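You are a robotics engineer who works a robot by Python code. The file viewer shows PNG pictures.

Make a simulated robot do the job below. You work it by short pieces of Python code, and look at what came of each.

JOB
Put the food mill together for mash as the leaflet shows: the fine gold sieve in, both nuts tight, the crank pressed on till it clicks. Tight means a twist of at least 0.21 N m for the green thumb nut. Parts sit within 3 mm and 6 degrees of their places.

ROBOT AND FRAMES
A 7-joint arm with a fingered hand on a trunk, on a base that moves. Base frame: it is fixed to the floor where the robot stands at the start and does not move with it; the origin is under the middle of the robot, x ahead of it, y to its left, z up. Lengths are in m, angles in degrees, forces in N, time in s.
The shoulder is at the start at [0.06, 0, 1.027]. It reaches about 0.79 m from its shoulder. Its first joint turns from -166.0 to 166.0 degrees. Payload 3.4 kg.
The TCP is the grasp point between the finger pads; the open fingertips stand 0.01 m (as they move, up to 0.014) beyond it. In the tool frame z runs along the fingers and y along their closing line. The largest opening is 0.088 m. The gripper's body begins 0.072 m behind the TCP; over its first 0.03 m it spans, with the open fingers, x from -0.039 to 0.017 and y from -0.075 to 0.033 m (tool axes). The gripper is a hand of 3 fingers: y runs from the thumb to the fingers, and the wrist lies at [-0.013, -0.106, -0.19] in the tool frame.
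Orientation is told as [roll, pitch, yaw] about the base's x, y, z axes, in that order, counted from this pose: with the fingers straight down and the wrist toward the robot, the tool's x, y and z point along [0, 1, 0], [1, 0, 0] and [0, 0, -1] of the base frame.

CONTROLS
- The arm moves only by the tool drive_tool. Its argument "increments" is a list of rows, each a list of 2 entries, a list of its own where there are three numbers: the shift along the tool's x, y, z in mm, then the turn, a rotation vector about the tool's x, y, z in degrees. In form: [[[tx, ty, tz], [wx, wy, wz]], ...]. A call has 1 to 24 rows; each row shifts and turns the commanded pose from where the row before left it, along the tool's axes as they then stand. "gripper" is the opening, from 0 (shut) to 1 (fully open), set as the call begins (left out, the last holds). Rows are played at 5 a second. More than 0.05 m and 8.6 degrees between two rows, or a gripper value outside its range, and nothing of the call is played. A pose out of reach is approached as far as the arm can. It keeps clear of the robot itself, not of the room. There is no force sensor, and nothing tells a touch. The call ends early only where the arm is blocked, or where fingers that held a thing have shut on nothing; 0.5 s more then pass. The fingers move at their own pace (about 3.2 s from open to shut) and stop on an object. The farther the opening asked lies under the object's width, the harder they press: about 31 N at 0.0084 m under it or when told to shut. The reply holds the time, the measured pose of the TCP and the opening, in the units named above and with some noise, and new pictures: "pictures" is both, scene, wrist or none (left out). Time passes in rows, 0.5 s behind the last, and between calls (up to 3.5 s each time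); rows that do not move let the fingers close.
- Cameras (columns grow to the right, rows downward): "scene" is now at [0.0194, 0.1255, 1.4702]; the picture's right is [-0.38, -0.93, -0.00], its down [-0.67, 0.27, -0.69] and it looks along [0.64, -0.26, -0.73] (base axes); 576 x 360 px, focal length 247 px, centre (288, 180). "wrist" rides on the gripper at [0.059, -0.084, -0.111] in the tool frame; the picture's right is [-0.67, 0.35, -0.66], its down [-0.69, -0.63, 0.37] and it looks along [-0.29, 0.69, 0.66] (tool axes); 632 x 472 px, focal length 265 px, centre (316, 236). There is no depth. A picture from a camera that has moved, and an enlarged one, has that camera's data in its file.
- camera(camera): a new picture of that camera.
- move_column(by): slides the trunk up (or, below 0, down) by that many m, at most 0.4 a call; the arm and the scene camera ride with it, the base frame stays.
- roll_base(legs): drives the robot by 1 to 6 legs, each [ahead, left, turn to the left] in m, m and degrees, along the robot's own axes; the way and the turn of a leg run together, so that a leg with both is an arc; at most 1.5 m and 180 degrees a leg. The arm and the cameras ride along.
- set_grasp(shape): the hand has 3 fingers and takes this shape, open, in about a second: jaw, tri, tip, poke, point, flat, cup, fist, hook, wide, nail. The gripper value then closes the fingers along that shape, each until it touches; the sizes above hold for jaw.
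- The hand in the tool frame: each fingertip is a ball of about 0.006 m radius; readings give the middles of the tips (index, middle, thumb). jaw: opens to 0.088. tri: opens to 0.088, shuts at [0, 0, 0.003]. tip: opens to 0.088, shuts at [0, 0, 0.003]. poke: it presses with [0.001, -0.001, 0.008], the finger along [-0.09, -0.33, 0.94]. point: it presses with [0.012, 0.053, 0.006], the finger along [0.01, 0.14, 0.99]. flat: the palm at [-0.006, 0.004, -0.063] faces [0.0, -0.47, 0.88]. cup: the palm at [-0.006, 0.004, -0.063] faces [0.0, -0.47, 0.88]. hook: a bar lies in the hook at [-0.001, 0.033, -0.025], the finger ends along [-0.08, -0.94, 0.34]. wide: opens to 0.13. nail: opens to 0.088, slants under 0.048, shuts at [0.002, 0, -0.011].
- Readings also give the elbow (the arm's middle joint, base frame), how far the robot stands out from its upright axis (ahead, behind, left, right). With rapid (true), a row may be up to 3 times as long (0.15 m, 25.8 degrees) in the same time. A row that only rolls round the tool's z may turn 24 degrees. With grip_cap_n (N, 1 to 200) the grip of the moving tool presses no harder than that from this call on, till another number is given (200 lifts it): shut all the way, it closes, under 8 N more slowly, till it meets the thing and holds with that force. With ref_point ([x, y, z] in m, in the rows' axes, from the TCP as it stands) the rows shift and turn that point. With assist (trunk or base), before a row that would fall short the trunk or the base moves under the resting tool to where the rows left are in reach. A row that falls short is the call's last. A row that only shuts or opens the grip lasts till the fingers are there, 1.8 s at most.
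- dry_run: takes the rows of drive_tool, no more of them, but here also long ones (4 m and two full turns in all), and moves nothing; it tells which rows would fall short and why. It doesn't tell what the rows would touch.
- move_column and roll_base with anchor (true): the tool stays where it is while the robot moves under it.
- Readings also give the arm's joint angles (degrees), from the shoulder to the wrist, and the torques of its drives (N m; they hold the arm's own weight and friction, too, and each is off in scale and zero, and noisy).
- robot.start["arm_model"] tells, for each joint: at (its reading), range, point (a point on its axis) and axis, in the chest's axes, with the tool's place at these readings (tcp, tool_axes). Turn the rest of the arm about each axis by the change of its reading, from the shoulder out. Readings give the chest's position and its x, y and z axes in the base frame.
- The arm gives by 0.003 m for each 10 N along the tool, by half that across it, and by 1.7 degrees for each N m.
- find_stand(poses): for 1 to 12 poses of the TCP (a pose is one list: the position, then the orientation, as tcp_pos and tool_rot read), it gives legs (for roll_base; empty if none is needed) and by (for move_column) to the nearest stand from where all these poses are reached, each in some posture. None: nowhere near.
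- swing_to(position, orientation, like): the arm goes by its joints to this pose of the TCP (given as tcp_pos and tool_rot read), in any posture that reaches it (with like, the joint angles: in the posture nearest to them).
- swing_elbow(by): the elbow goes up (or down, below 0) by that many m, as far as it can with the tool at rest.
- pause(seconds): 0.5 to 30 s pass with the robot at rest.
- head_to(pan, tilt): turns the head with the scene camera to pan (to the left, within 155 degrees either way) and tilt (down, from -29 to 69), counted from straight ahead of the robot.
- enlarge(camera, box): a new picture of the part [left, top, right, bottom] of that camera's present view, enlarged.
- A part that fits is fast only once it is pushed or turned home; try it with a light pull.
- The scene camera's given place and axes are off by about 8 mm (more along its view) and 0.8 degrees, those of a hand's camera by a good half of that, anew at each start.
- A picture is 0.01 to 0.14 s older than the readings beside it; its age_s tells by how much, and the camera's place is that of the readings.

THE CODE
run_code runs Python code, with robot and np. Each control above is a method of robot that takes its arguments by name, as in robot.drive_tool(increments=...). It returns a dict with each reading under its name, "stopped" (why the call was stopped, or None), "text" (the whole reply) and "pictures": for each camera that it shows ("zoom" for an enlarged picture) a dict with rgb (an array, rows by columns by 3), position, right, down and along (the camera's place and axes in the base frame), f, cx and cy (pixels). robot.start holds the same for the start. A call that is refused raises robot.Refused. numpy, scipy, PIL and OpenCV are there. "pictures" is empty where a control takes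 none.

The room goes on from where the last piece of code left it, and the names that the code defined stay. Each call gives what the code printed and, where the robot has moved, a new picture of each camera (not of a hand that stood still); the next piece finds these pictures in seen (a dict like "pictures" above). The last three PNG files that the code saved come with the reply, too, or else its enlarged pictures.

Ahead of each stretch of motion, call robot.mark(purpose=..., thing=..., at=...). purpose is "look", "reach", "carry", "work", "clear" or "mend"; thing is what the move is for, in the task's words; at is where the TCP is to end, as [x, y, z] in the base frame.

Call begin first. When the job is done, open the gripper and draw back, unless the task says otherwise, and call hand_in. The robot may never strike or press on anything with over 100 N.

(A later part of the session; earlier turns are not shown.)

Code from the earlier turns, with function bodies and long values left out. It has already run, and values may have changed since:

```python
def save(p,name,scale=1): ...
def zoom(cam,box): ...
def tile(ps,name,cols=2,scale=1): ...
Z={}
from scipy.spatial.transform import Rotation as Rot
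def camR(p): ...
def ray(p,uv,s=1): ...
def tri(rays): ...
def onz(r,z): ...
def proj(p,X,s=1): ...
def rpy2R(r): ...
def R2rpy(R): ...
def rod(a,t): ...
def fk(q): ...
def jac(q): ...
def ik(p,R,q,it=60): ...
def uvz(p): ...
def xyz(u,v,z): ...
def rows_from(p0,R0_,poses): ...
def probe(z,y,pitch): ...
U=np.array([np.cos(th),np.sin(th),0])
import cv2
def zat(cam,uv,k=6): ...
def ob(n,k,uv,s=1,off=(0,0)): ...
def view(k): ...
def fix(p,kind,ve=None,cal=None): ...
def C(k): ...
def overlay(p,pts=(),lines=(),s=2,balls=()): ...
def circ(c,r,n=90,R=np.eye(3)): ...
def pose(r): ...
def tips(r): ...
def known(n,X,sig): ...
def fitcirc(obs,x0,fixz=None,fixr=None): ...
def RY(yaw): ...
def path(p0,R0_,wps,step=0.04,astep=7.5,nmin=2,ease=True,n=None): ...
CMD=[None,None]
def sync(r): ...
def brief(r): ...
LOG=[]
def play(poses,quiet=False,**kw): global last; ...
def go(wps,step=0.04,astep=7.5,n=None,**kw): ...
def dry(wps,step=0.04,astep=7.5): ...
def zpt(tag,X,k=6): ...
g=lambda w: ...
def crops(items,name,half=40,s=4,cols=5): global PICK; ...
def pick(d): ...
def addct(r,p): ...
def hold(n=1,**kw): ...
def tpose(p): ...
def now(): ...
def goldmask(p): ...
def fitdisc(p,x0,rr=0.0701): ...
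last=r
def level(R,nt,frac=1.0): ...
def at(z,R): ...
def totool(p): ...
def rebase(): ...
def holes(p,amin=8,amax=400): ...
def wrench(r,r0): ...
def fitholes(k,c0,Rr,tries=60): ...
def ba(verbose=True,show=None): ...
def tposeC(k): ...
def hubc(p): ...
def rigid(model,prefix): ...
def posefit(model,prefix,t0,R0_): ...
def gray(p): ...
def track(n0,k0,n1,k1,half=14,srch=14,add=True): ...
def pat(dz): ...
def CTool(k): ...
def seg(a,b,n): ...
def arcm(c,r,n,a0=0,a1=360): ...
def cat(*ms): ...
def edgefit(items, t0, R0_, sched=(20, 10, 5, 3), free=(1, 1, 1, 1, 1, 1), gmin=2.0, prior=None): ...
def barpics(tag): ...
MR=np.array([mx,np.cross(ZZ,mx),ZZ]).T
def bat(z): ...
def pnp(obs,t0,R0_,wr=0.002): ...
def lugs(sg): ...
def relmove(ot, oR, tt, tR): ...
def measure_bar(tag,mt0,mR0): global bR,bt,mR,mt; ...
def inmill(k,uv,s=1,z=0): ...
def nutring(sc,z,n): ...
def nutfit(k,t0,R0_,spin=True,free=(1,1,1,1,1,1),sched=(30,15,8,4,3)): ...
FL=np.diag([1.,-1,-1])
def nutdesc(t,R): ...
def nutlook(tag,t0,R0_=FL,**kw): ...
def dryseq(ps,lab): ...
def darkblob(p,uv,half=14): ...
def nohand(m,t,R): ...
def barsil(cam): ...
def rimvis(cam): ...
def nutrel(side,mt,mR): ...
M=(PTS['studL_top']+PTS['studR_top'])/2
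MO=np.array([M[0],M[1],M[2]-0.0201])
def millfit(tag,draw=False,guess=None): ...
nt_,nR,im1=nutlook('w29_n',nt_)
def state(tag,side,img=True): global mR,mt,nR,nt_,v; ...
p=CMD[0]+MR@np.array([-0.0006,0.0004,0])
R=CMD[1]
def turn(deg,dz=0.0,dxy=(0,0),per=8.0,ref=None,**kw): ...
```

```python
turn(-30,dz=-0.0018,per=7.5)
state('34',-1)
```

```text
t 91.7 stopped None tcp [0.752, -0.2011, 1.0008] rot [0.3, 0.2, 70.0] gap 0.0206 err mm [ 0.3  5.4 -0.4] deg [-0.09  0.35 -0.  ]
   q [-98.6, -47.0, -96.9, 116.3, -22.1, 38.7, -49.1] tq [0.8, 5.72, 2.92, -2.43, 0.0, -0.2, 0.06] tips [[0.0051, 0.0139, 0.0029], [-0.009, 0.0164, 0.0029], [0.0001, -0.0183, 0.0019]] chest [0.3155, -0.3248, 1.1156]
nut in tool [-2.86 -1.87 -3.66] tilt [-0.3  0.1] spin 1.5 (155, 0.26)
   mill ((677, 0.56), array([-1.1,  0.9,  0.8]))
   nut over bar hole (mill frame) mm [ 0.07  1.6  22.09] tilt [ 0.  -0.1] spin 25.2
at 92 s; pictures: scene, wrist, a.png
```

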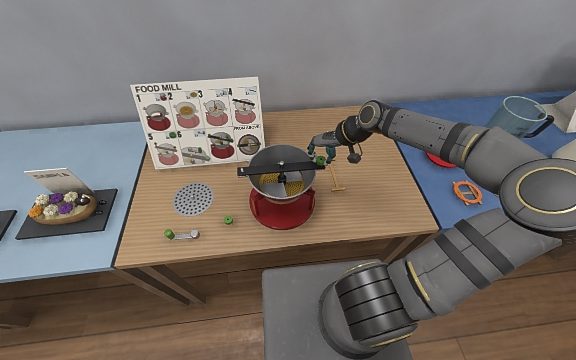

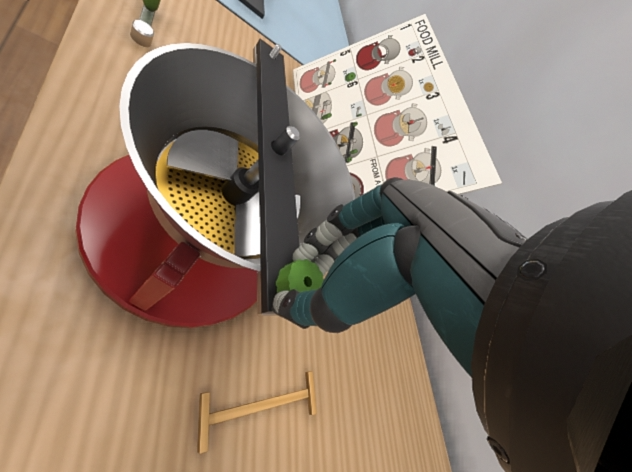

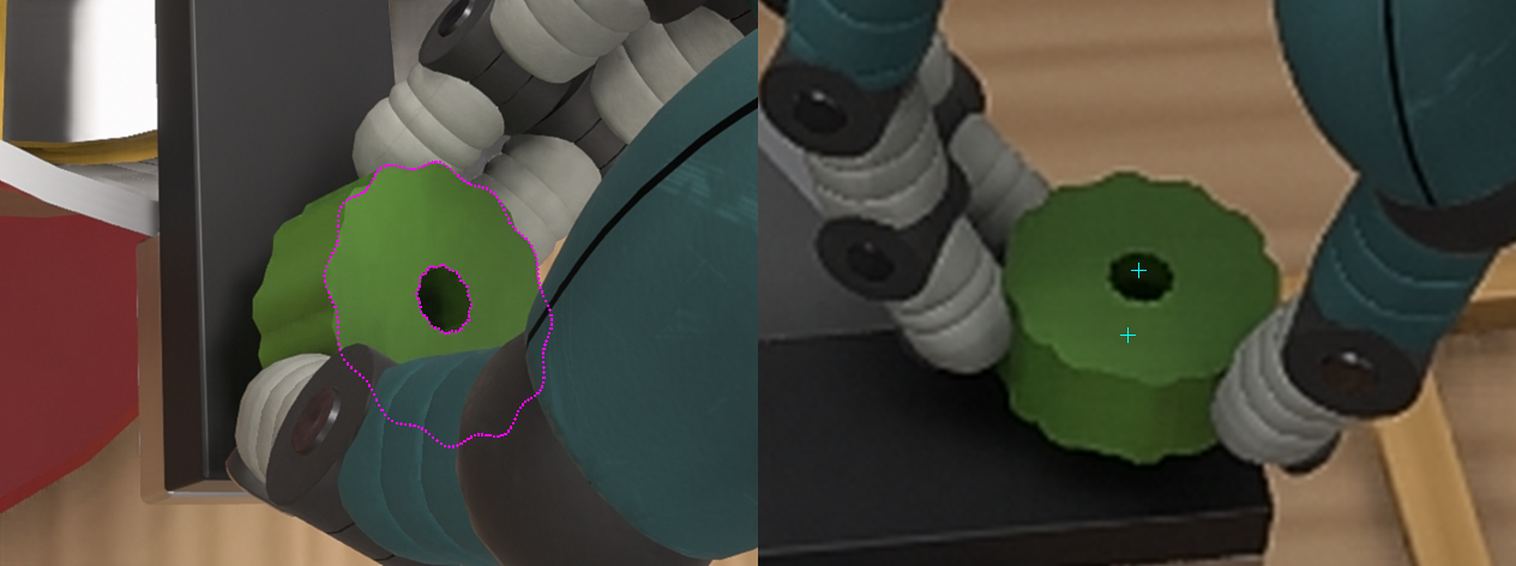

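```python
def scenenut(k,side,z0=0.0215):
    p=C(k); cam=MR.T@(p['position']-MO); mod=cat(rimvis(cam),barsil(cam))
    st,sR,q=edgefit([(p,mod)],MO,MR,sched=(6,4,2),free=(1,1,0,0,0,1))
    S_=st+sR@np.array([side*0.114,0,0.008]); uv=darkblob(p,proj(p,S_+[0,0,z0]),11); o,d=ray(p,uv)
    X=o+d*((S_-o)@sR[:,1])/(d@sR[:,1]); w=sR.T@(X-S_)
    print('   scene: mill shift',np.round(1000*(st-MO)[:2],1),'turn',np.round(np.degrees(Rot.from_matrix(sR@MR.T).as_rotvec()[2]),2),q,'nut x,z',np.round(1000*w[[0,2]],2)); return w,st,sR
for k in('s30_st','s31_st','s32_st','s33_st','s34_st'): scenenut(k,-1,dict(s30_st=.029,s31_st=.0258,s32_st=.0242).get(k,.0215))
NREF=np.array([-0.0029,-0.0016,-0.0026])
def quick(tag):
    global nt_,nR
    nt_,nR,im=nutlook(f'w{tag}_n',nt_); return im
ims=[]
for i in range(3):
    e=CMD[1]@(nt_-NREF)
    turn(-55,dz=0.5*e[2]-0.0002,dxy=np.clip(1.0*e[:2],-0.002,0.002),per=8,ref=NREF*[1,1,0]); ims.append(quick(35+i))
    if np.linalg.norm(nt_-NREF)>0.004: break
zpt('s37_mill',M-[0,0,0.02]); scenenut('s37_mill',-1); tile(ims+[Z['s37_mill']],'a.png',2)
```

```text
scene: mill shift [-0.1 -0.2] turn 0.07 (312, 0.26) nut x,z [ 0.43 27.49]
   scene: mill shift [-0.1 -0.2] turn 0.06 (310, 0.27) nut x,z [ 1.19 25.6 ]
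   scene: mill shift [-0.  -0.2] turn -0.0 (309, 0.28) nut x,z [ 0.66 23.48]
   scene: mill shift [-0.1 -0.3] turn 0.09 (310, 0.25) nut x,z [-0.15 20.99]
   scene: mill shift [-0.1 -0.2] turn 0.03 (318, 0.25) nut x,z [-0.18 21.14]
t 93.7 stopped None tcp [0.7536, -0.2005, 1.0015] rot [0.2, -0.1, 15.2] gap 0.0211 err mm [-1.   5.5  0. ] deg [ 0.22 -0.04  0.2 ]
   q [-105.0, -2.6, -106.0, 131.8, -5.9, 10.5, 3.5] tq [0.46, 1.8, -1.36, -2.74, -0.13, -0.18, 0.0] tips [[0.0051, 0.0139, 0.0029], [-0.009, 0.0164, 0.0029], [0.0005, -0.0182, 0.002]] chest [0.3155, -0.325, 1.1164]
nut in tool [-2.66 -1.68 -3.66] tilt [-0.3 -0.2] spin 0.4 (165, 0.28)
t 95.8 stopped None tcp [0.7559, -0.203, 1.0016] rot [0.0, 0.1, -39.9] gap 0.0211 err mm [-0.8  4.8 -0.2] deg [0.06 0.08 0.1 ]
   q [-140.2, -17.0, -121.5, 120.9, -64.0, 57.0, 111.8] tq [0.16, 3.91, 0.11, -2.11, 0.25, 0.67, -0.07] tips [[0.0051, 0.0139, 0.0029], [-0.009, 0.0164, 0.0029], [0.0005, -0.0182, 0.002]] chest [0.3158, -0.324, 1.1147]
nut in tool [-2.09 -1.55 -3.59] tilt [-0.1  0. ] spin 29.4 (153, 0.3)
t 97.8 stopped None tcp [0.7577, -0.2058, 1.0027] rot [-0.1, 0.0, -94.8] gap 0.0197 err mm [0.7 4.5 0.6] deg [0.01 0.1  0.2 ]
   q [-152.5, -41.2, -124.2, 94.4, -55.7, 97.1, 151.0] tq [0.09, 7.29, 1.55, -1.99, 0.34, 0.56, -0.01] tips [[0.0051, 0.0139, 0.0029], [-0.0091, 0.0145, 0.0031], [0.0008, -0.0184, 0.0024]] chest [0.3161, -0.3242, 1.1148]
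nut in tool [-2.5  -2.04 -3.49] tilt [-0.2 -0.4] spin 0.3 (154, 0.25)
   scene: mill shift [-0.2 -0.1] turn -0.31 (646, 0.27) nut x,z [ 0.02 21.6 ]
at 98 s; pictures: scene, wrist, a.png
```

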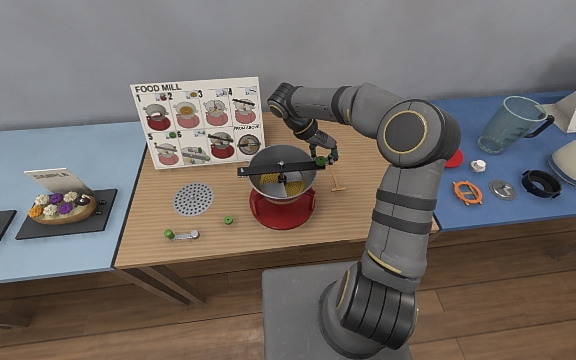

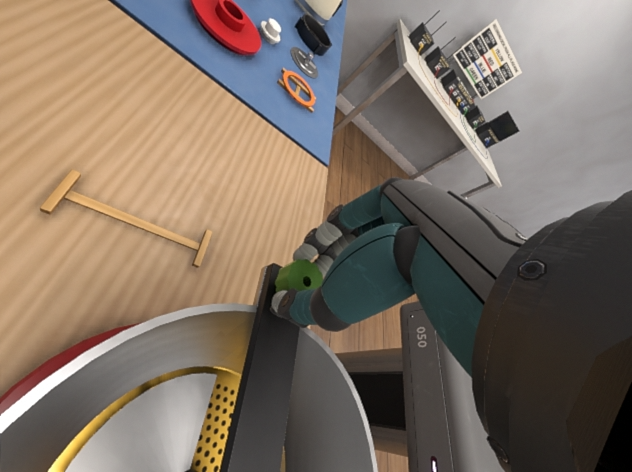

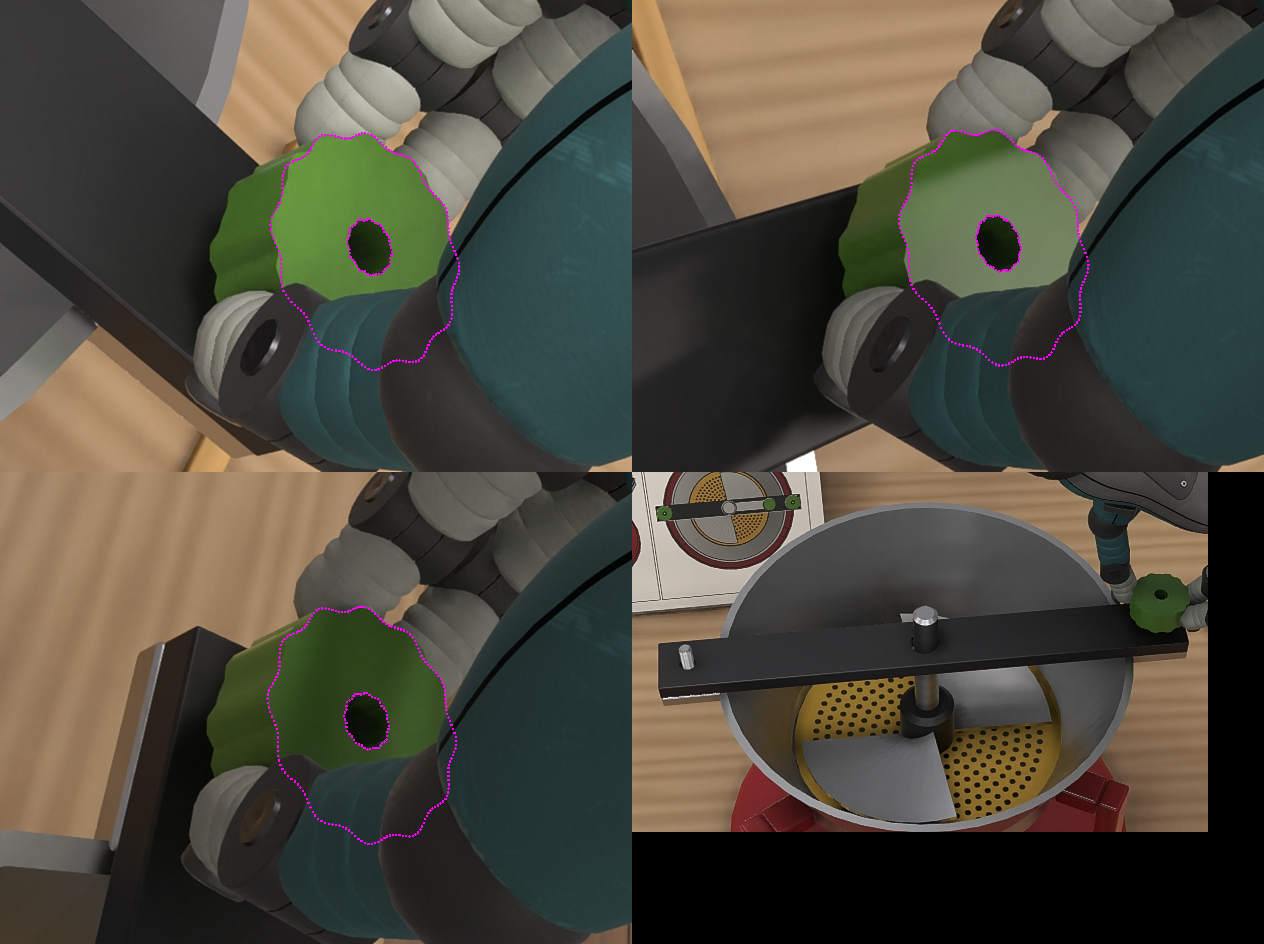

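```python
def samebox(k0,k1):
    p=Z[k0]; s=p['f']/247.0; l=288-p['cx']/s; t=180-p['cy']/s; Z[k1]=zoom('scene',[int(round(l)),int(round(t)),int(round(l))+96,int(round(t))+60]); return Z[k1]
samebox('s34_st','s37_st')
def scenenut2(k,side,z0=0.021,draw=False):
    p=C(k); cam=MR.T@(p['position']-MO); mod=rimvis(cam)
    st,sR,q=edgefit([(p,mod)],MO,MR,sched=(6,4,2),free=(1,1,0,0,0,0))
    S_=st+MR@np.array([side*0.114,0,0.008]); uv=darkblob(p,proj(p,S_+[0,0,z0]),11); o,d=ray(p,uv)
    X=o+d*((S_-o)@MR[:,1])/(d@MR[:,1]); w=MR.T@(X-S_)
    print(k,'mill shift',np.round(1000*(st-MO)[:2],1),q,'hole px',np.round(uv,2),'nut x,z',np.round(1000*w[[0,2]],2)); return w
for k in('s33_st','s34_st','s37_st'): scenenut2(k,-1)
tile([cv2.resize(np.asarray(Z[k]['rgb']).astype(np.uint8)[130:250,230:350],None,fx=5,fy=5,interpolation=cv2.INTER_CUBIC) for k in('s33_st','s34_st','s37_st')],'a.png',3)
```

```text
s33_st mill shift [-0.4 -0.4] (158, 0.03) hole px [294.31 181.22] nut x,z [-0.05 21.49]
s34_st mill shift [-0.4 -0.2] (165, 0.03) hole px [294.45 181.05] nut x,z [-0.08 21.52]
s37_st mill shift [-0.3 -0.3] (164, 0.02) hole px [295.06 182.77] nut x,z [ 0.02 20.9 ]
at 98 s; pictures: a.png
```

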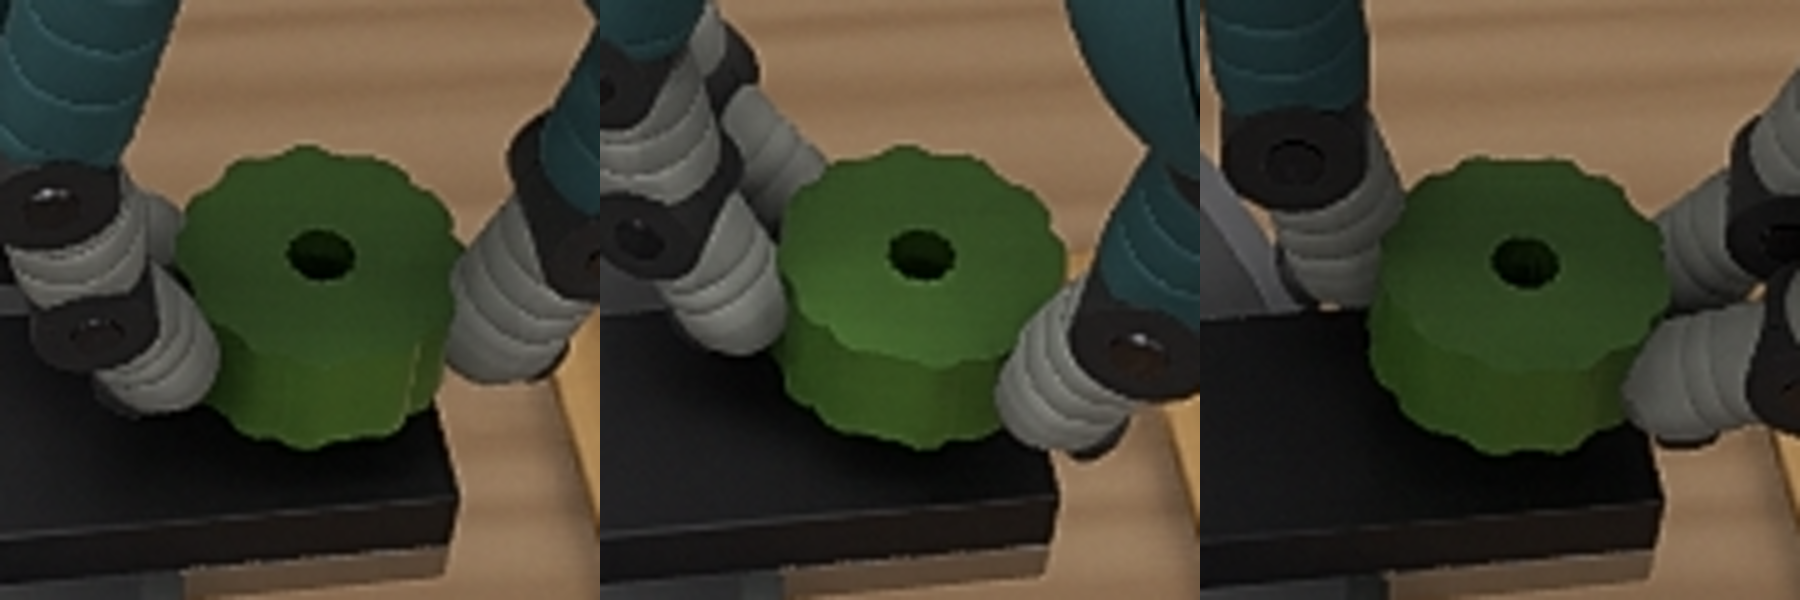

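```python
NREF=np.array([-0.0023,-0.0018,-0.0028])
def roll(deg,per=16,pre=0,**kw):
    global last
    ref=NREF*[1,1,0]; n=int(np.ceil(abs(deg)/per-2)); w=np.r_[0.3,0.7,np.ones(max(n,0)),0.7,0.3]; a=deg*w/w.sum()
    rows=[[[0,0,0],[0,0,0]]]*pre+[[[0,0,0],[0,0,float(-x)]] for x in a]
    r=robot.drive_tool(increments=rows,ref_point=ref.tolist(),**kw); last=r
    c=CMD[0]+CMD[1]@ref; CMD[1]=CMD[1]@Rot.from_euler('z',-deg,degrees=True).as_matrix(); CMD[0]=c-CMD[1]@ref
    LOG.append((CMD[0].copy(),CMD[1].copy(),r)); brief(r)
    if r['stopped']: print(r['text']); raise RuntimeError('stopped')
    return r
S=CMD[0].copy()
ok=dryseq([(S,RY(y)) for y in list(np.linspace(-75,160,11))+list(np.linspace(140,-110,13))],'stroke')
if ok:
    roll(255,per=16,pre=2,gripper=g(0.039))
    im=quick(38); samebox('s34_st','s38_st'); scenenut2('s38_st',-1); tile([im,Z['s38_st']],'a.png',2)
```

```text
stroke ok
t 103.3 stopped None tcp [0.7522, -0.2064, 1.0] rot [0.3, -0.3, 160.4] gap 0.0383 err mm [-0.1  3.4 -2.1] deg [-0.18  0.38  0.4 ]
   q [-134.5, -65.9, -105.2, 75.2, -30.7, 102.0, -119.2] tq [-0.25, 9.86, 4.14, -1.85, 0.27, 0.17, 0.1] tips [[0.0052, 0.0241, 0.0031], [-0.0096, 0.0258, 0.0033], [-0.0006, -0.0259, 0.0028]] chest [0.3165, -0.3252, 1.115]
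nut in tool [-1.25 -2.04 -4.47] tilt [0.1 0.1] spin 15.0 (178, 0.28)
s38_st mill shift [-0.3 -0.5] (162, 0.02) hole px [304.9 192.9] nut x,z [-6.06 12.24]
at 103 s; pictures: scene, wrist, a.png
```

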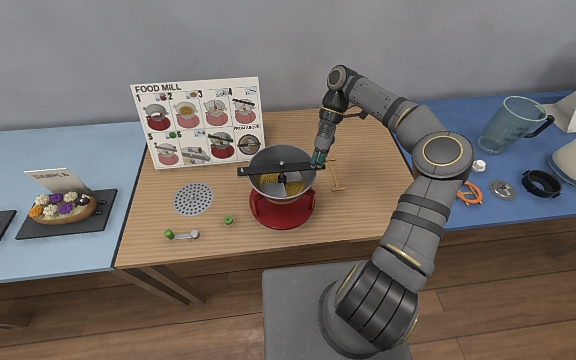

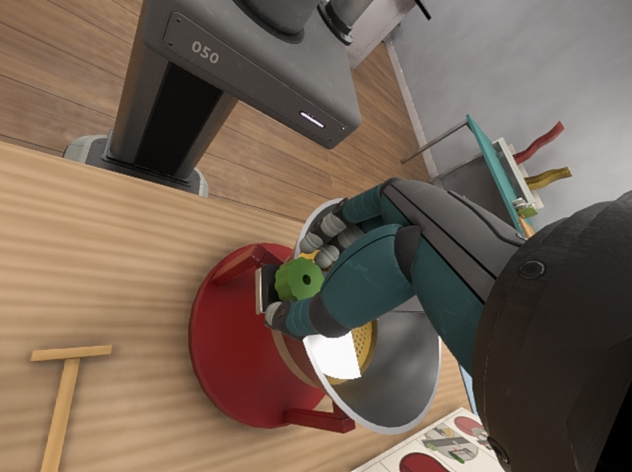

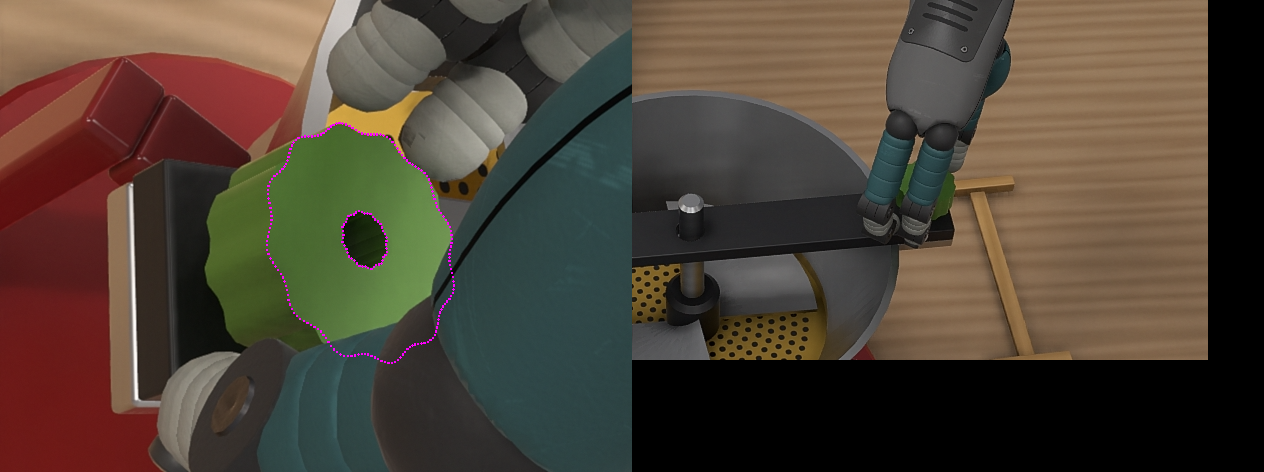

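```python
NREF=np.array([-0.0023,-0.0018,-0.0022])
def stroke(deg,dz,dxy=(0,0),per=12.3,**kw):
    global last
    ref=NREF*[1,1,0]; A_=abs(deg); n=int(np.ceil((A_-33.5)/per)); b=(A_-33.5)/n
    a=np.sign(deg)*np.r_[4,8.5,[b]*(n//2),8.5,[b]*(n-n//2),8.5,4]; fr=np.r_[0.05,0.2,[0]*(n//2),0.5,[0]*(n-n//2),0.2,0.05]
    c=CMD[0]+CMD[1]@ref; R=CMD[1].copy(); d=np.array([dxy[0],dxy[1],dz]); rows=[]
    for x,f in zip(a,fr):
        rows.append([(1000*f*R.T@d).tolist(),[0,0,float(-x)]]); R=R@Rot.from_euler('z',-x,degrees=True).as_matrix()
    r=robot.drive_tool(increments=rows,ref_point=ref.tolist(),**kw); last=r
    CMD[1]=R; CMD[0]=c+d-R@ref; LOG.append((CMD[0].copy(),CMD[1].copy(),r)); brief(r)
    if r['stopped']: print(r['text']); raise RuntimeError('stopped')
    return r
def regrip(cap=10,gain=0.8):
    e=CMD[1]@(nt_-NREF); assert np.linalg.norm(e)<0.005
    p=CMD[0]+gain*e; return play([(p,CMD[1])]*3,gripper=0,grip_cap_n=cap)
regrip(); ims=[quick(39)]
stroke(-260,-0.0014); ims.append(quick(40)); samebox('s34_st','s40_st'); scenenut2('s40_st',-1,0.020); tile(ims+[Z['s40_st']],'a.png',3)
```

```text
t 104.5 stopped None tcp [0.7514, -0.2058, 1.0025] rot [0.4, -0.2, 160.2] gap 0.024 err mm [-0.8  4.9 -1.4] deg [-0.31  0.32  0.2 ]
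   q [-134.4, -65.8, -105.0, 75.1, -30.6, 102.3, -119.0] tq [0.41, 10.84, 4.48, -2.36, 0.21, 0.06, 0.05] tips [[0.005, 0.0155, 0.0041], [-0.0088, 0.0173, 0.0035], [0.0002, -0.0213, 0.003]] chest [0.3163, -0.3251, 1.115]
nut in tool [-1.49 -1.98 -2.98] tilt [0.  0.4] spin 14.8 (170, 0.26)
t 109.8 stopped None tcp [0.7572, -0.2066, 1.0027] rot [0.1, 0.0, -99.7] gap 0.0221 err mm [0.5 4.7 0.2] deg [-0.02 -0.1   0.3 ]
   q [-152.2, -43.4, -123.1, 92.2, -55.1, 99.8, 155.0] tq [0.28, 8.26, 1.88, -3.1, -0.07, 0.71, 0.1] tips [[0.0059, 0.015, 0.002], [-0.0094, 0.0148, 0.0032], [0.0011, -0.019, 0.0021]] chest [0.3175, -0.3249, 1.1146]
nut in tool [-2.13 -2.3  -3.46] tilt [ 0.  -0.1] spin 17.6 (163, 0.27)
s40_st mill shift [-0.3 -0.3] (165, 0.02) hole px [295.21 183.23] nut x,z [-0.   20.27]
at 110 s; pictures: scene, wrist, a.png
```

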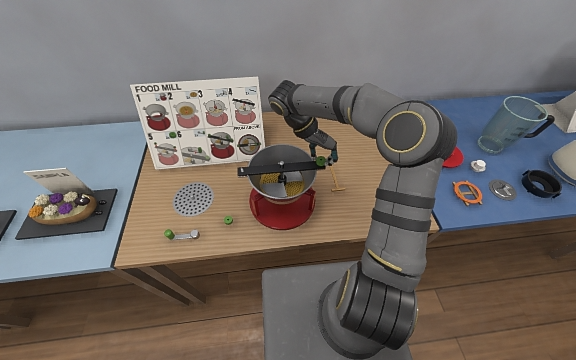

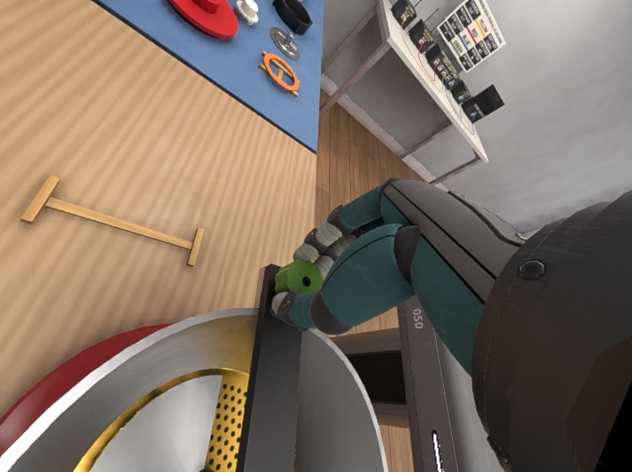

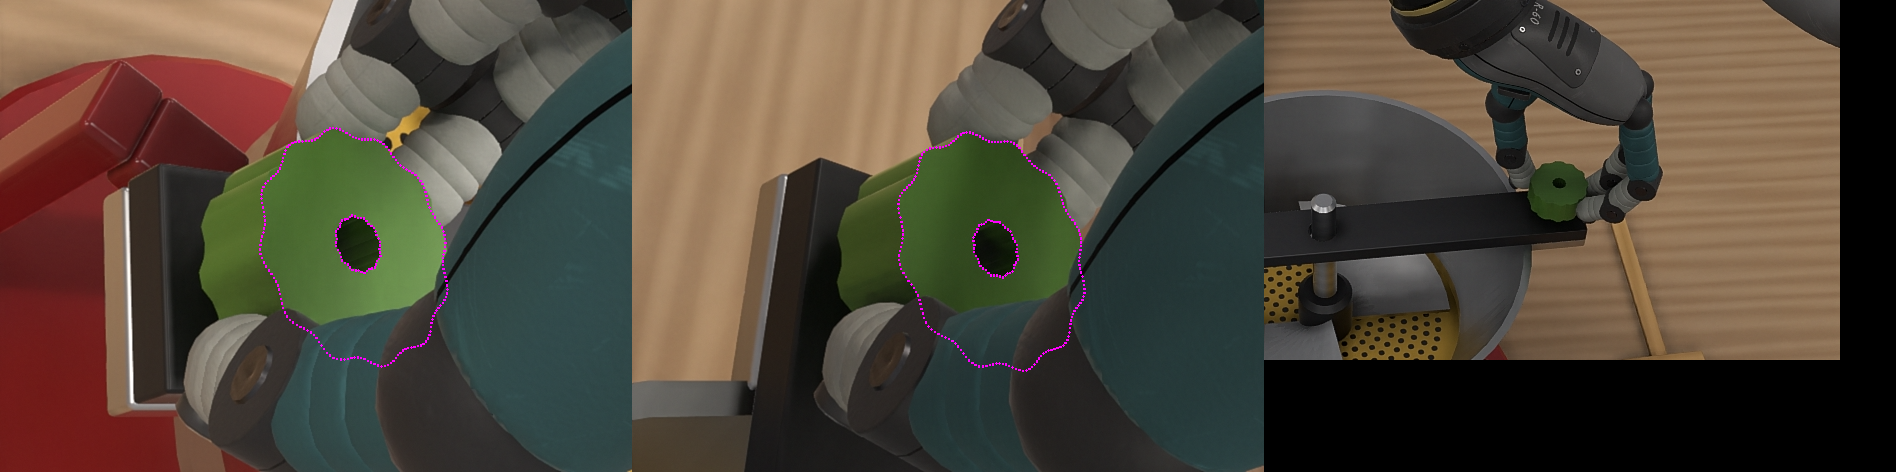

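```python
scenenut2('s29_st',-1,0.028)
IDX=[41]
def nid(): IDX[0]+=1; return IDX[0]
def spin(): return Rot.from_matrix(FL@nR).as_euler('XYZ',degrees=True)[2]
def wrap30(a): return (a+15)%30-15
def cycle(side,box,h,deg=260):
    roll(deg,per=17,pre=2,gripper=g(0.039)); quick(nid())
    regrip(); s0=spin()
    stroke(-deg,-0.0008); i=nid(); im=quick(i); samebox(box,f's{i}_st'); w=scenenut2(f's{i}_st',side,h-0.0007)
    print('== slip',round(wrap30(spin()-s0),1),'sank',round(1000*(h-w[2]),2)); return w[2],wrap30(spin()-s0),[im,Z[f's{i}_st']]
h=0.02027
for k in range(2):
    h1,sl,ims=cycle(-1,'s34_st',h); dh=h-h1; h=h1
    if dh<0.0004 or abs(sl)>7: break
tile(ims,'a.png',2)
```

```text
s29_st mill shift [-0.3 -0.2] (155, 0.01) hole px [292.44 179.48] nut x,z [-1.28 27.19]
t 115.2 stopped None tcp [0.7524, -0.2075, 1.0] rot [0.4, -0.3, 160.4] gap 0.0386 err mm [ 0.2  3.2 -2.5] deg [-0.27  0.42  0.4 ]
   q [-133.8, -68.2, -102.2, 75.2, -33.2, 103.3, -117.5] tq [-0.31, 10.47, 4.6, -1.92, 0.34, 0.15, 0.1] tips [[0.0051, 0.025, 0.0037], [-0.0096, 0.0253, 0.0033], [-0.0003, -0.0256, 0.0024]] chest [0.3163, -0.3258, 1.1155]
nut in tool [-1.79 -2.02 -3.73] tilt [0. 0.] spin 27.8 (190, 0.3)
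t 116.4 stopped None tcp [0.7523, -0.2059, 1.0018] rot [0.4, -0.3, 160.3] gap 0.0215 err mm [ 0.   5.2 -2. ] deg [-0.27  0.42  0.3 ]
   q [-133.8, -68.1, -102.1, 75.2, -33.2, 103.4, -117.3] tq [0.57, 10.7, 4.56, -1.95, 0.13, 0.02, 0.06] tips [[0.0058, 0.0156, 0.0042], [-0.0105, 0.0164, 0.0045], [-0.0005, -0.0215, 0.0033]] chest [0.3161, -0.3257, 1.1155]
t 121.7 stopped None tcp [0.7573, -0.2076, 1.0009] rot [-0.2, -0.3, -99.7] gap 0.0198 err mm [ 0.6  4.1 -2.1] deg [-0.26  0.25  0.3 ]
   q [-153.5, -42.4, -125.2, 92.2, -53.9, 99.0, 154.3] tq [0.33, 8.03, 1.94, -2.68, 0.25, 0.85, 0.04] tips [[0.0055, 0.0136, 0.0028], [-0.0093, 0.0135, 0.0036], [0.0001, -0.0203, 0.0022]] chest [0.3166, -0.3253, 1.1159]
nut in tool [-2.04 -3.37 -3.57] tilt [ 0.5 -0.7] spin 0.6 (174, 0.28)
s43_st mill shift [-0.3 -0.3] (164, 0.02) hole px [294.59 185.13] nut x,z [ 0.1  19.62]
== slip 2.9 sank 0.65
t 127.2 stopped None tcp [0.7531, -0.2074, 1.0007] rot [0.4, -0.3, 160.3] gap 0.0385 err mm [ 0.8  3.7 -2.3] deg [-0.27  0.42  0.3 ]
   q [-133.8, -67.5, -102.9, 75.3, -32.5, 103.1, -117.9] tq [-0.2, 10.04, 4.33, -2.01, 0.28, 0.3, 0.04] tips [[0.0047, 0.0258, 0.0029], [-0.0098, 0.0247, 0.0038], [0.0005, -0.0271, 0.0019]] chest [0.3164, -0.3257, 1.1153]
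nut in tool [-2.85 -1.21 -1.28] tilt [-0.8  0.2] spin 10.9 (191, 0.43)
t 128.9 stopped None tcp [0.7525, -0.2068, 1.0017] rot [0.6, -0.2, 160.2] gap 0.0177 err mm [ 0.5  3.7 -0.5] deg [-0.5   0.39  0.2 ]
   q [-133.9, -67.5, -103.0, 75.3, -32.6, 102.9, -117.7] tq [0.07, 10.4, 4.41, -1.83, 0.27, -0.08, 0.07] tips [[0.0053, 0.014, 0.0025], [-0.0098, 0.0156, 0.0036], [0.0001, -0.0196, 0.003]] chest [0.3161, -0.3259, 1.1153]
t 135.0 stopped None tcp [0.7562, -0.2078, 1.0006] rot [0.0, -0.2, -99.4] gap 0.02 err mm [-0.2  3.4 -0.8] deg [-0.2   0.03  0.6 ]
   q [-153.3, -42.3, -125.1, 92.6, -54.0, 98.7, 154.3] tq [0.39, 8.53, 2.22, -2.43, 0.18, 0.73, 0.01] tips [[0.0045, 0.0129, 0.0033], [-0.0094, 0.0137, 0.003], [0.0002, -0.0204, 0.0022]] chest [0.3165, -0.3253, 1.1151]
nut in tool [-2.11 -1.91 -2.29] tilt [-0.7 -0.2] spin 11.4 (171, 0.29)
s45_st mill shift [-0.3 -0.3] (165, 0.01) hole px [294.88 184.92] nut x,z [ 0.02 18.89]
== slip 0.6 sank 0.73
at 135 s; pictures: scene, wrist, a.png
```

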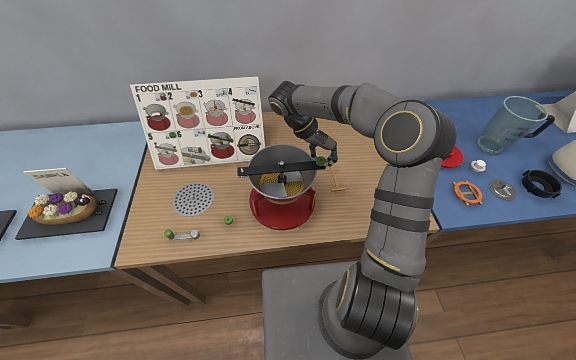

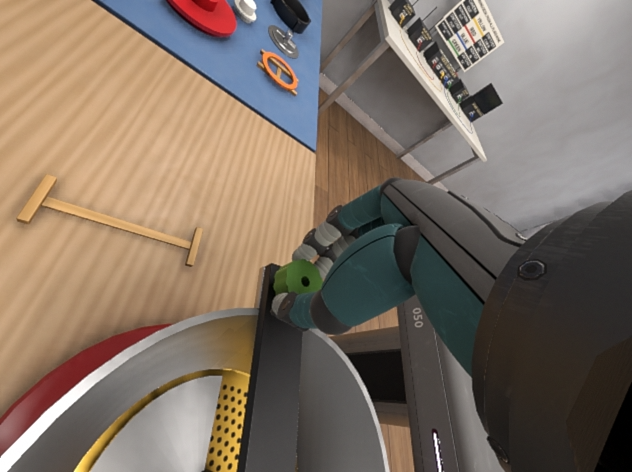

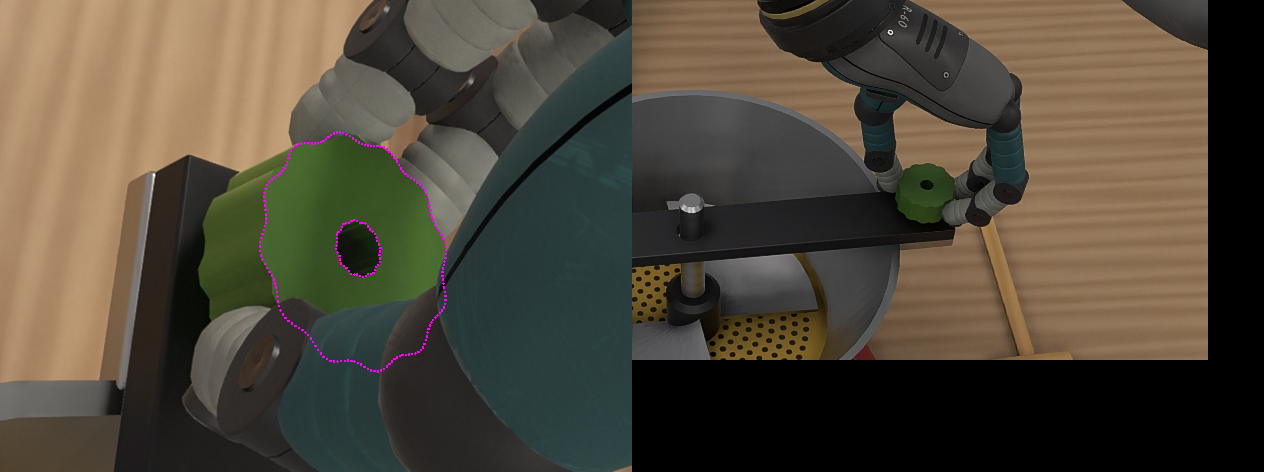

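```python
def part(deg,dz=None):
    s0=spin()
    if abs(deg)>60: stroke(deg,deg/360*0.001 if dz is None else dz)
    else: turn(deg,dz=deg/360*0.001 if dz is None else dz,per=7.5,ref=NREF*[1,1,0])
    im=quick(nid()); sl=wrap30(spin()-s0); t=np.array(last['fingertips']); skew=1000*(t[2,0]-t[:2,0].mean())
    print('== slip',round(sl,1),'tip skew',round(skew,1),'J7',last['joint torques'][6]); return sl,skew,im
def back(deg=260):
    roll(deg,per=17,pre=2,gripper=g(0.039)); quick(nid()); regrip()
back(); ims=[]
for k in range(2):
    sl,sk,im=part(-130); ims.append(im)
    if abs(sl)>5 or abs(last['joint torques'][6]-0.06)>0.13: break
i=nid(); samebox('s34_st',f's{i}_st'); scenenut2(f's{i}_st',-1,0.018); tile(ims+[Z[f's{i}_st']],'a.png',3)
```

```text
t 140.5 stopped None tcp [0.7515, -0.2077, 0.9982] rot [0.1, -0.4, 160.4] gap 0.0398 err mm [-0.5  2.8 -3.2] deg [0.04 0.41 0.4 ]
   q [-133.7, -67.2, -103.7, 75.7, -32.0, 102.3, -118.6] tq [0.41, 9.97, 4.69, -1.48, 0.31, 0.14, 0.07] tips [[0.0058, 0.0247, 0.0025], [-0.0104, 0.0257, 0.0033], [-0.0002, -0.0264, 0.0023]] chest [0.3163, -0.3257, 1.1151]
nut in tool [-2.63 -2.1  -4.36] tilt [0.2 0.2] spin 22.0 (172, 0.26)
t 141.7 stopped None tcp [0.752, -0.2076, 1.0017] rot [0.1, -0.4, 160.3] gap 0.0217 err mm [-0.3  2.8 -1.4] deg [0.04 0.41 0.3 ]
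   q [-133.6, -67.0, -103.4, 75.8, -31.8, 102.4, -118.3] tq [0.48, 10.47, 4.34, -1.78, 0.13, 0.02, 0.06] tips [[0.0052, 0.0151, 0.0039], [-0.0092, 0.0151, 0.0045], [-0.0003, -0.0223, 0.003]] chest [0.316, -0.3257, 1.1152]
t 144.7 stopped None tcp [0.7541, -0.2013, 1.0011] rot [0.2, 0.0, 30.2] gap 0.0185 err mm [-1.1  4.6 -1.7] deg [0.17 0.1  0.2 ]
   q [-94.9, -13.8, -97.9, 129.9, -0.5, 13.5, -22.2] tq [2.4, 2.79, -0.76, -4.15, -0.23, -0.32, -0.04] tips [[0.0047, 0.0127, 0.0039], [-0.0095, 0.0146, 0.0036], [-0.0001, -0.0192, 0.0016]] chest [0.3163, -0.3235, 1.116]
nut in tool [-2.41 -2.37 -2.05] tilt [-0.1  0.1] spin 21.8 (167, 0.28)
== slip -0.2 tip skew 2.3 J7 -0.04
t 147.9 stopped None tcp [0.7572, -0.2078, 1.0] rot [0.0, -0.3, -99.5] gap 0.0186 err mm [ 0.5  3.2 -2.4] deg [-0.3   0.05  0.5 ]
   q [-153.1, -42.9, -124.6, 92.1, -54.5, 99.1, 154.6] tq [-0.46, 9.3, 3.33, -2.49, 0.51, 0.74, 0.0] tips [[0.0049, 0.0127, 0.0032], [-0.0094, 0.015, 0.0031], [0.0, -0.0189, 0.0018]] chest [0.3173, -0.3251, 1.1154]
nut in tool [-3.65 -2.44 -1.84] tilt [0.2 0.2] spin 24.2 (161, 0.25)
== slip 2.5 tip skew 2.3 J7 0.0
s49_st mill shift [-0.3 -0.2] (164, 0.02) hole px [293.71 186.81] nut x,z [ 0.06 18.26]
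at 148 s; pictures: scene, wrist, a.png
```

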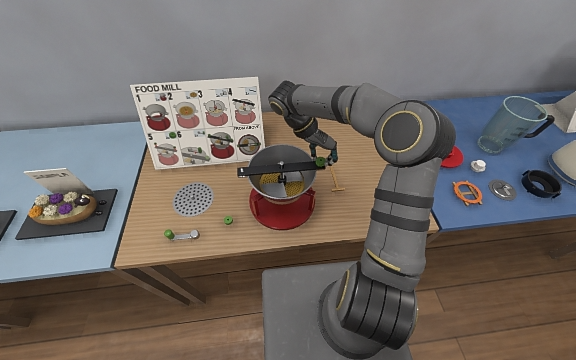

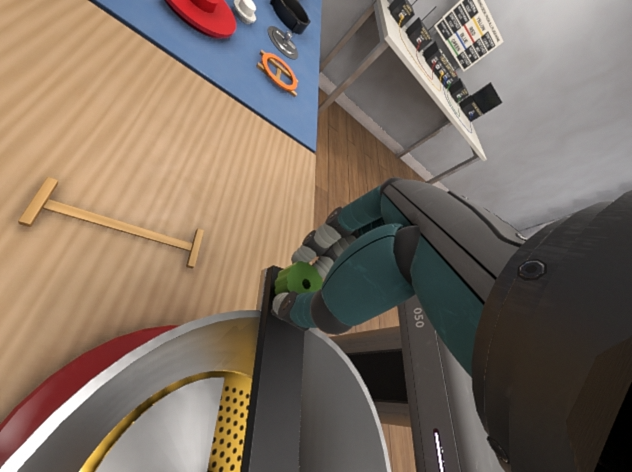

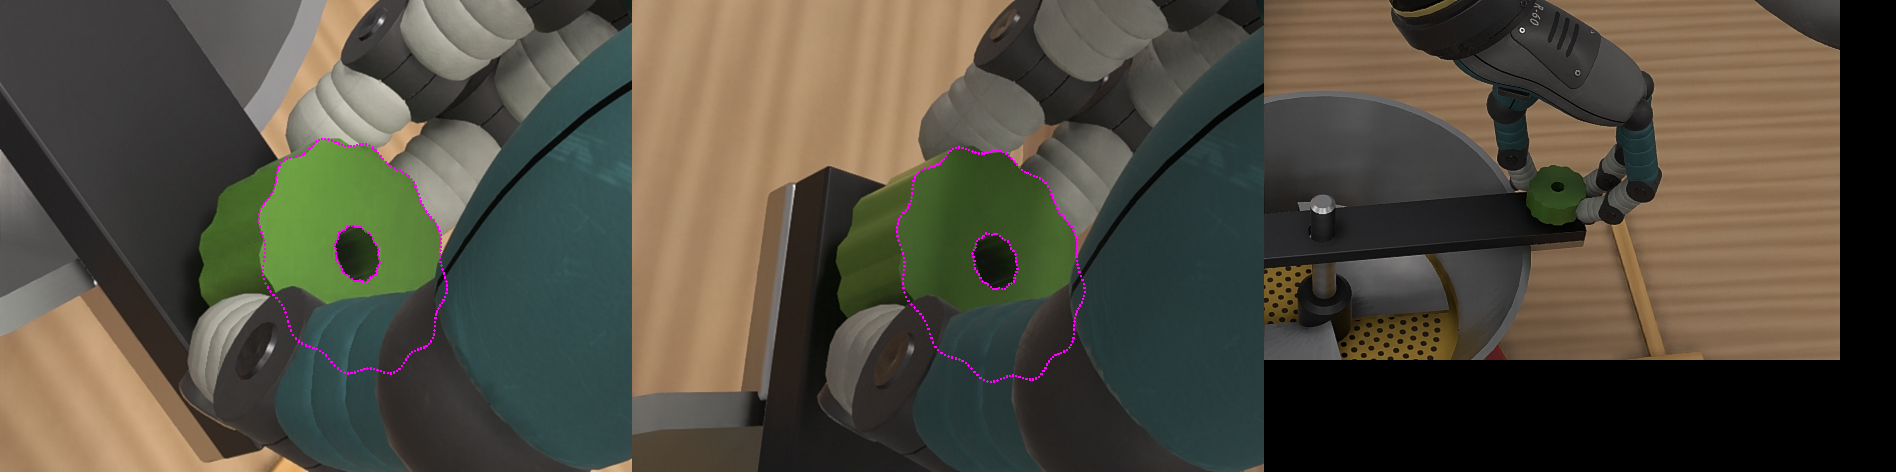

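```python
back(); ims=[]
for k in range(3):
    sl,sk,im=part(-260/3); ims.append(im)
    if abs(sl)>5 or abs(sk-2.3)>2.5 or abs(last['joint torques'][6]-0.04)>0.12: break
i=nid(); samebox('s34_st',f's{i}_st'); scenenut2(f's{i}_st',-1,0.018); tile(ims+[Z[f's{i}_st']],'a.png',2)
```

```text
t 153.4 stopped None tcp [0.7524, -0.207, 0.9998] rot [0.4, -0.4, 160.6] gap 0.038 err mm [ 0.1  3.4 -2.6] deg [-0.24  0.51  0.6 ]
   q [-134.0, -67.7, -103.0, 75.2, -32.6, 103.0, -118.2] tq [-0.18, 10.0, 4.21, -1.9, 0.28, 0.29, 0.05] tips [[0.0045, 0.0257, 0.0038], [-0.009, 0.0248, 0.0035], [0.0, -0.0257, 0.0032]] chest [0.3169, -0.3236, 1.1148]
nut in tool [-2.27 -1.37 -2.03] tilt [-0.6  0.1] spin 4.3 (187, 0.27)
t 155.0 stopped None tcp [0.7509, -0.2069, 0.9996] rot [0.3, -0.3, 160.3] gap 0.0194 err mm [-1.1  3.4 -2.7] deg [-0.18  0.38  0.3 ]
   q [-133.7, -67.6, -102.9, 75.6, -32.6, 102.7, -117.9] tq [0.24, 10.63, 4.81, -1.85, 0.37, 0.18, 0.05] tips [[0.0058, 0.0125, 0.003], [-0.0087, 0.015, 0.0033], [0.0, -0.0197, 0.0017]] chest [0.3168, -0.3236, 1.1148]
t 157.6 stopped None tcp [0.7514, -0.2012, 0.9994] rot [0.1, 0.1, 73.6] gap 0.0193 err mm [-1.4  5.2 -2.6] deg [-0.07  0.12  0.27]
   q [-100.6, -45.2, -99.7, 114.8, -16.3, 40.0, -57.1] tq [0.79, 6.68, 3.02, -4.1, -0.08, -0.47, 0.03] tips [[0.0037, 0.0139, 0.0028], [-0.0087, 0.015, 0.0033], [0.0, -0.0197, 0.0017]] chest [0.3156, -0.3255, 1.1147]
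nut in tool [-2.56 -2.66 -2.5 ] tilt [-0.6 -0.1] spin 4.3 (175, 0.33)
== slip -0.1 tip skew 2.5 J7 0.03
t 160.0 stopped None tcp [0.757, -0.2008, 0.9993] rot [0.0, 0.1, -12.9] gap 0.019 err mm [ 0.3  6.1 -2.5] deg [0.02 0.1  0.43]
   q [-127.5, -5.7, -118.0, 129.5, -60.4, 29.8, 85.2] tq [0.32, 3.35, -0.36, -3.91, -0.24, 0.6, 0.01] tips [[0.0048, 0.0139, 0.0044], [-0.0086, 0.0164, 0.0043], [0.0, -0.0197, 0.0017]] chest [0.3171, -0.3235, 1.1142]
nut in tool [-2.32 -2.   -2.25] tilt [-0.6 -0.3] spin 5.7 (177, 0.32)
== slip 1.4 tip skew 1.9 J7 0.01
t 162.5 stopped None tcp [0.7582, -0.2077, 0.9992] rot [0.0, -0.3, -99.4] gap 0.018 err mm [ 1.8  3.2 -2.4] deg [-0.3   0.05  0.6 ]
   q [-153.2, -42.9, -124.7, 92.2, -54.6, 99.2, 154.5] tq [-0.35, 8.82, 2.95, -2.22, 0.81, 1.27, 0.05] tips [[0.005, 0.0127, 0.0035], [-0.009, 0.0152, 0.0041], [-0.0041, -0.0201, 0.0022]] chest [0.3179, -0.3252, 1.1154]
nut in tool [-3.5  -2.46 -2.06] tilt [-0.  -0.3] spin 20.9 (174, 0.29)
== slip -14.7 tip skew -2.1 J7 0.05
s54_st mill shift [-0.4 -0.3] (164, 0.01) hole px [294.32 187.95] nut x,z [-0.1  17.49]
at 162 s; pictures: scene, wrist, a.png
```

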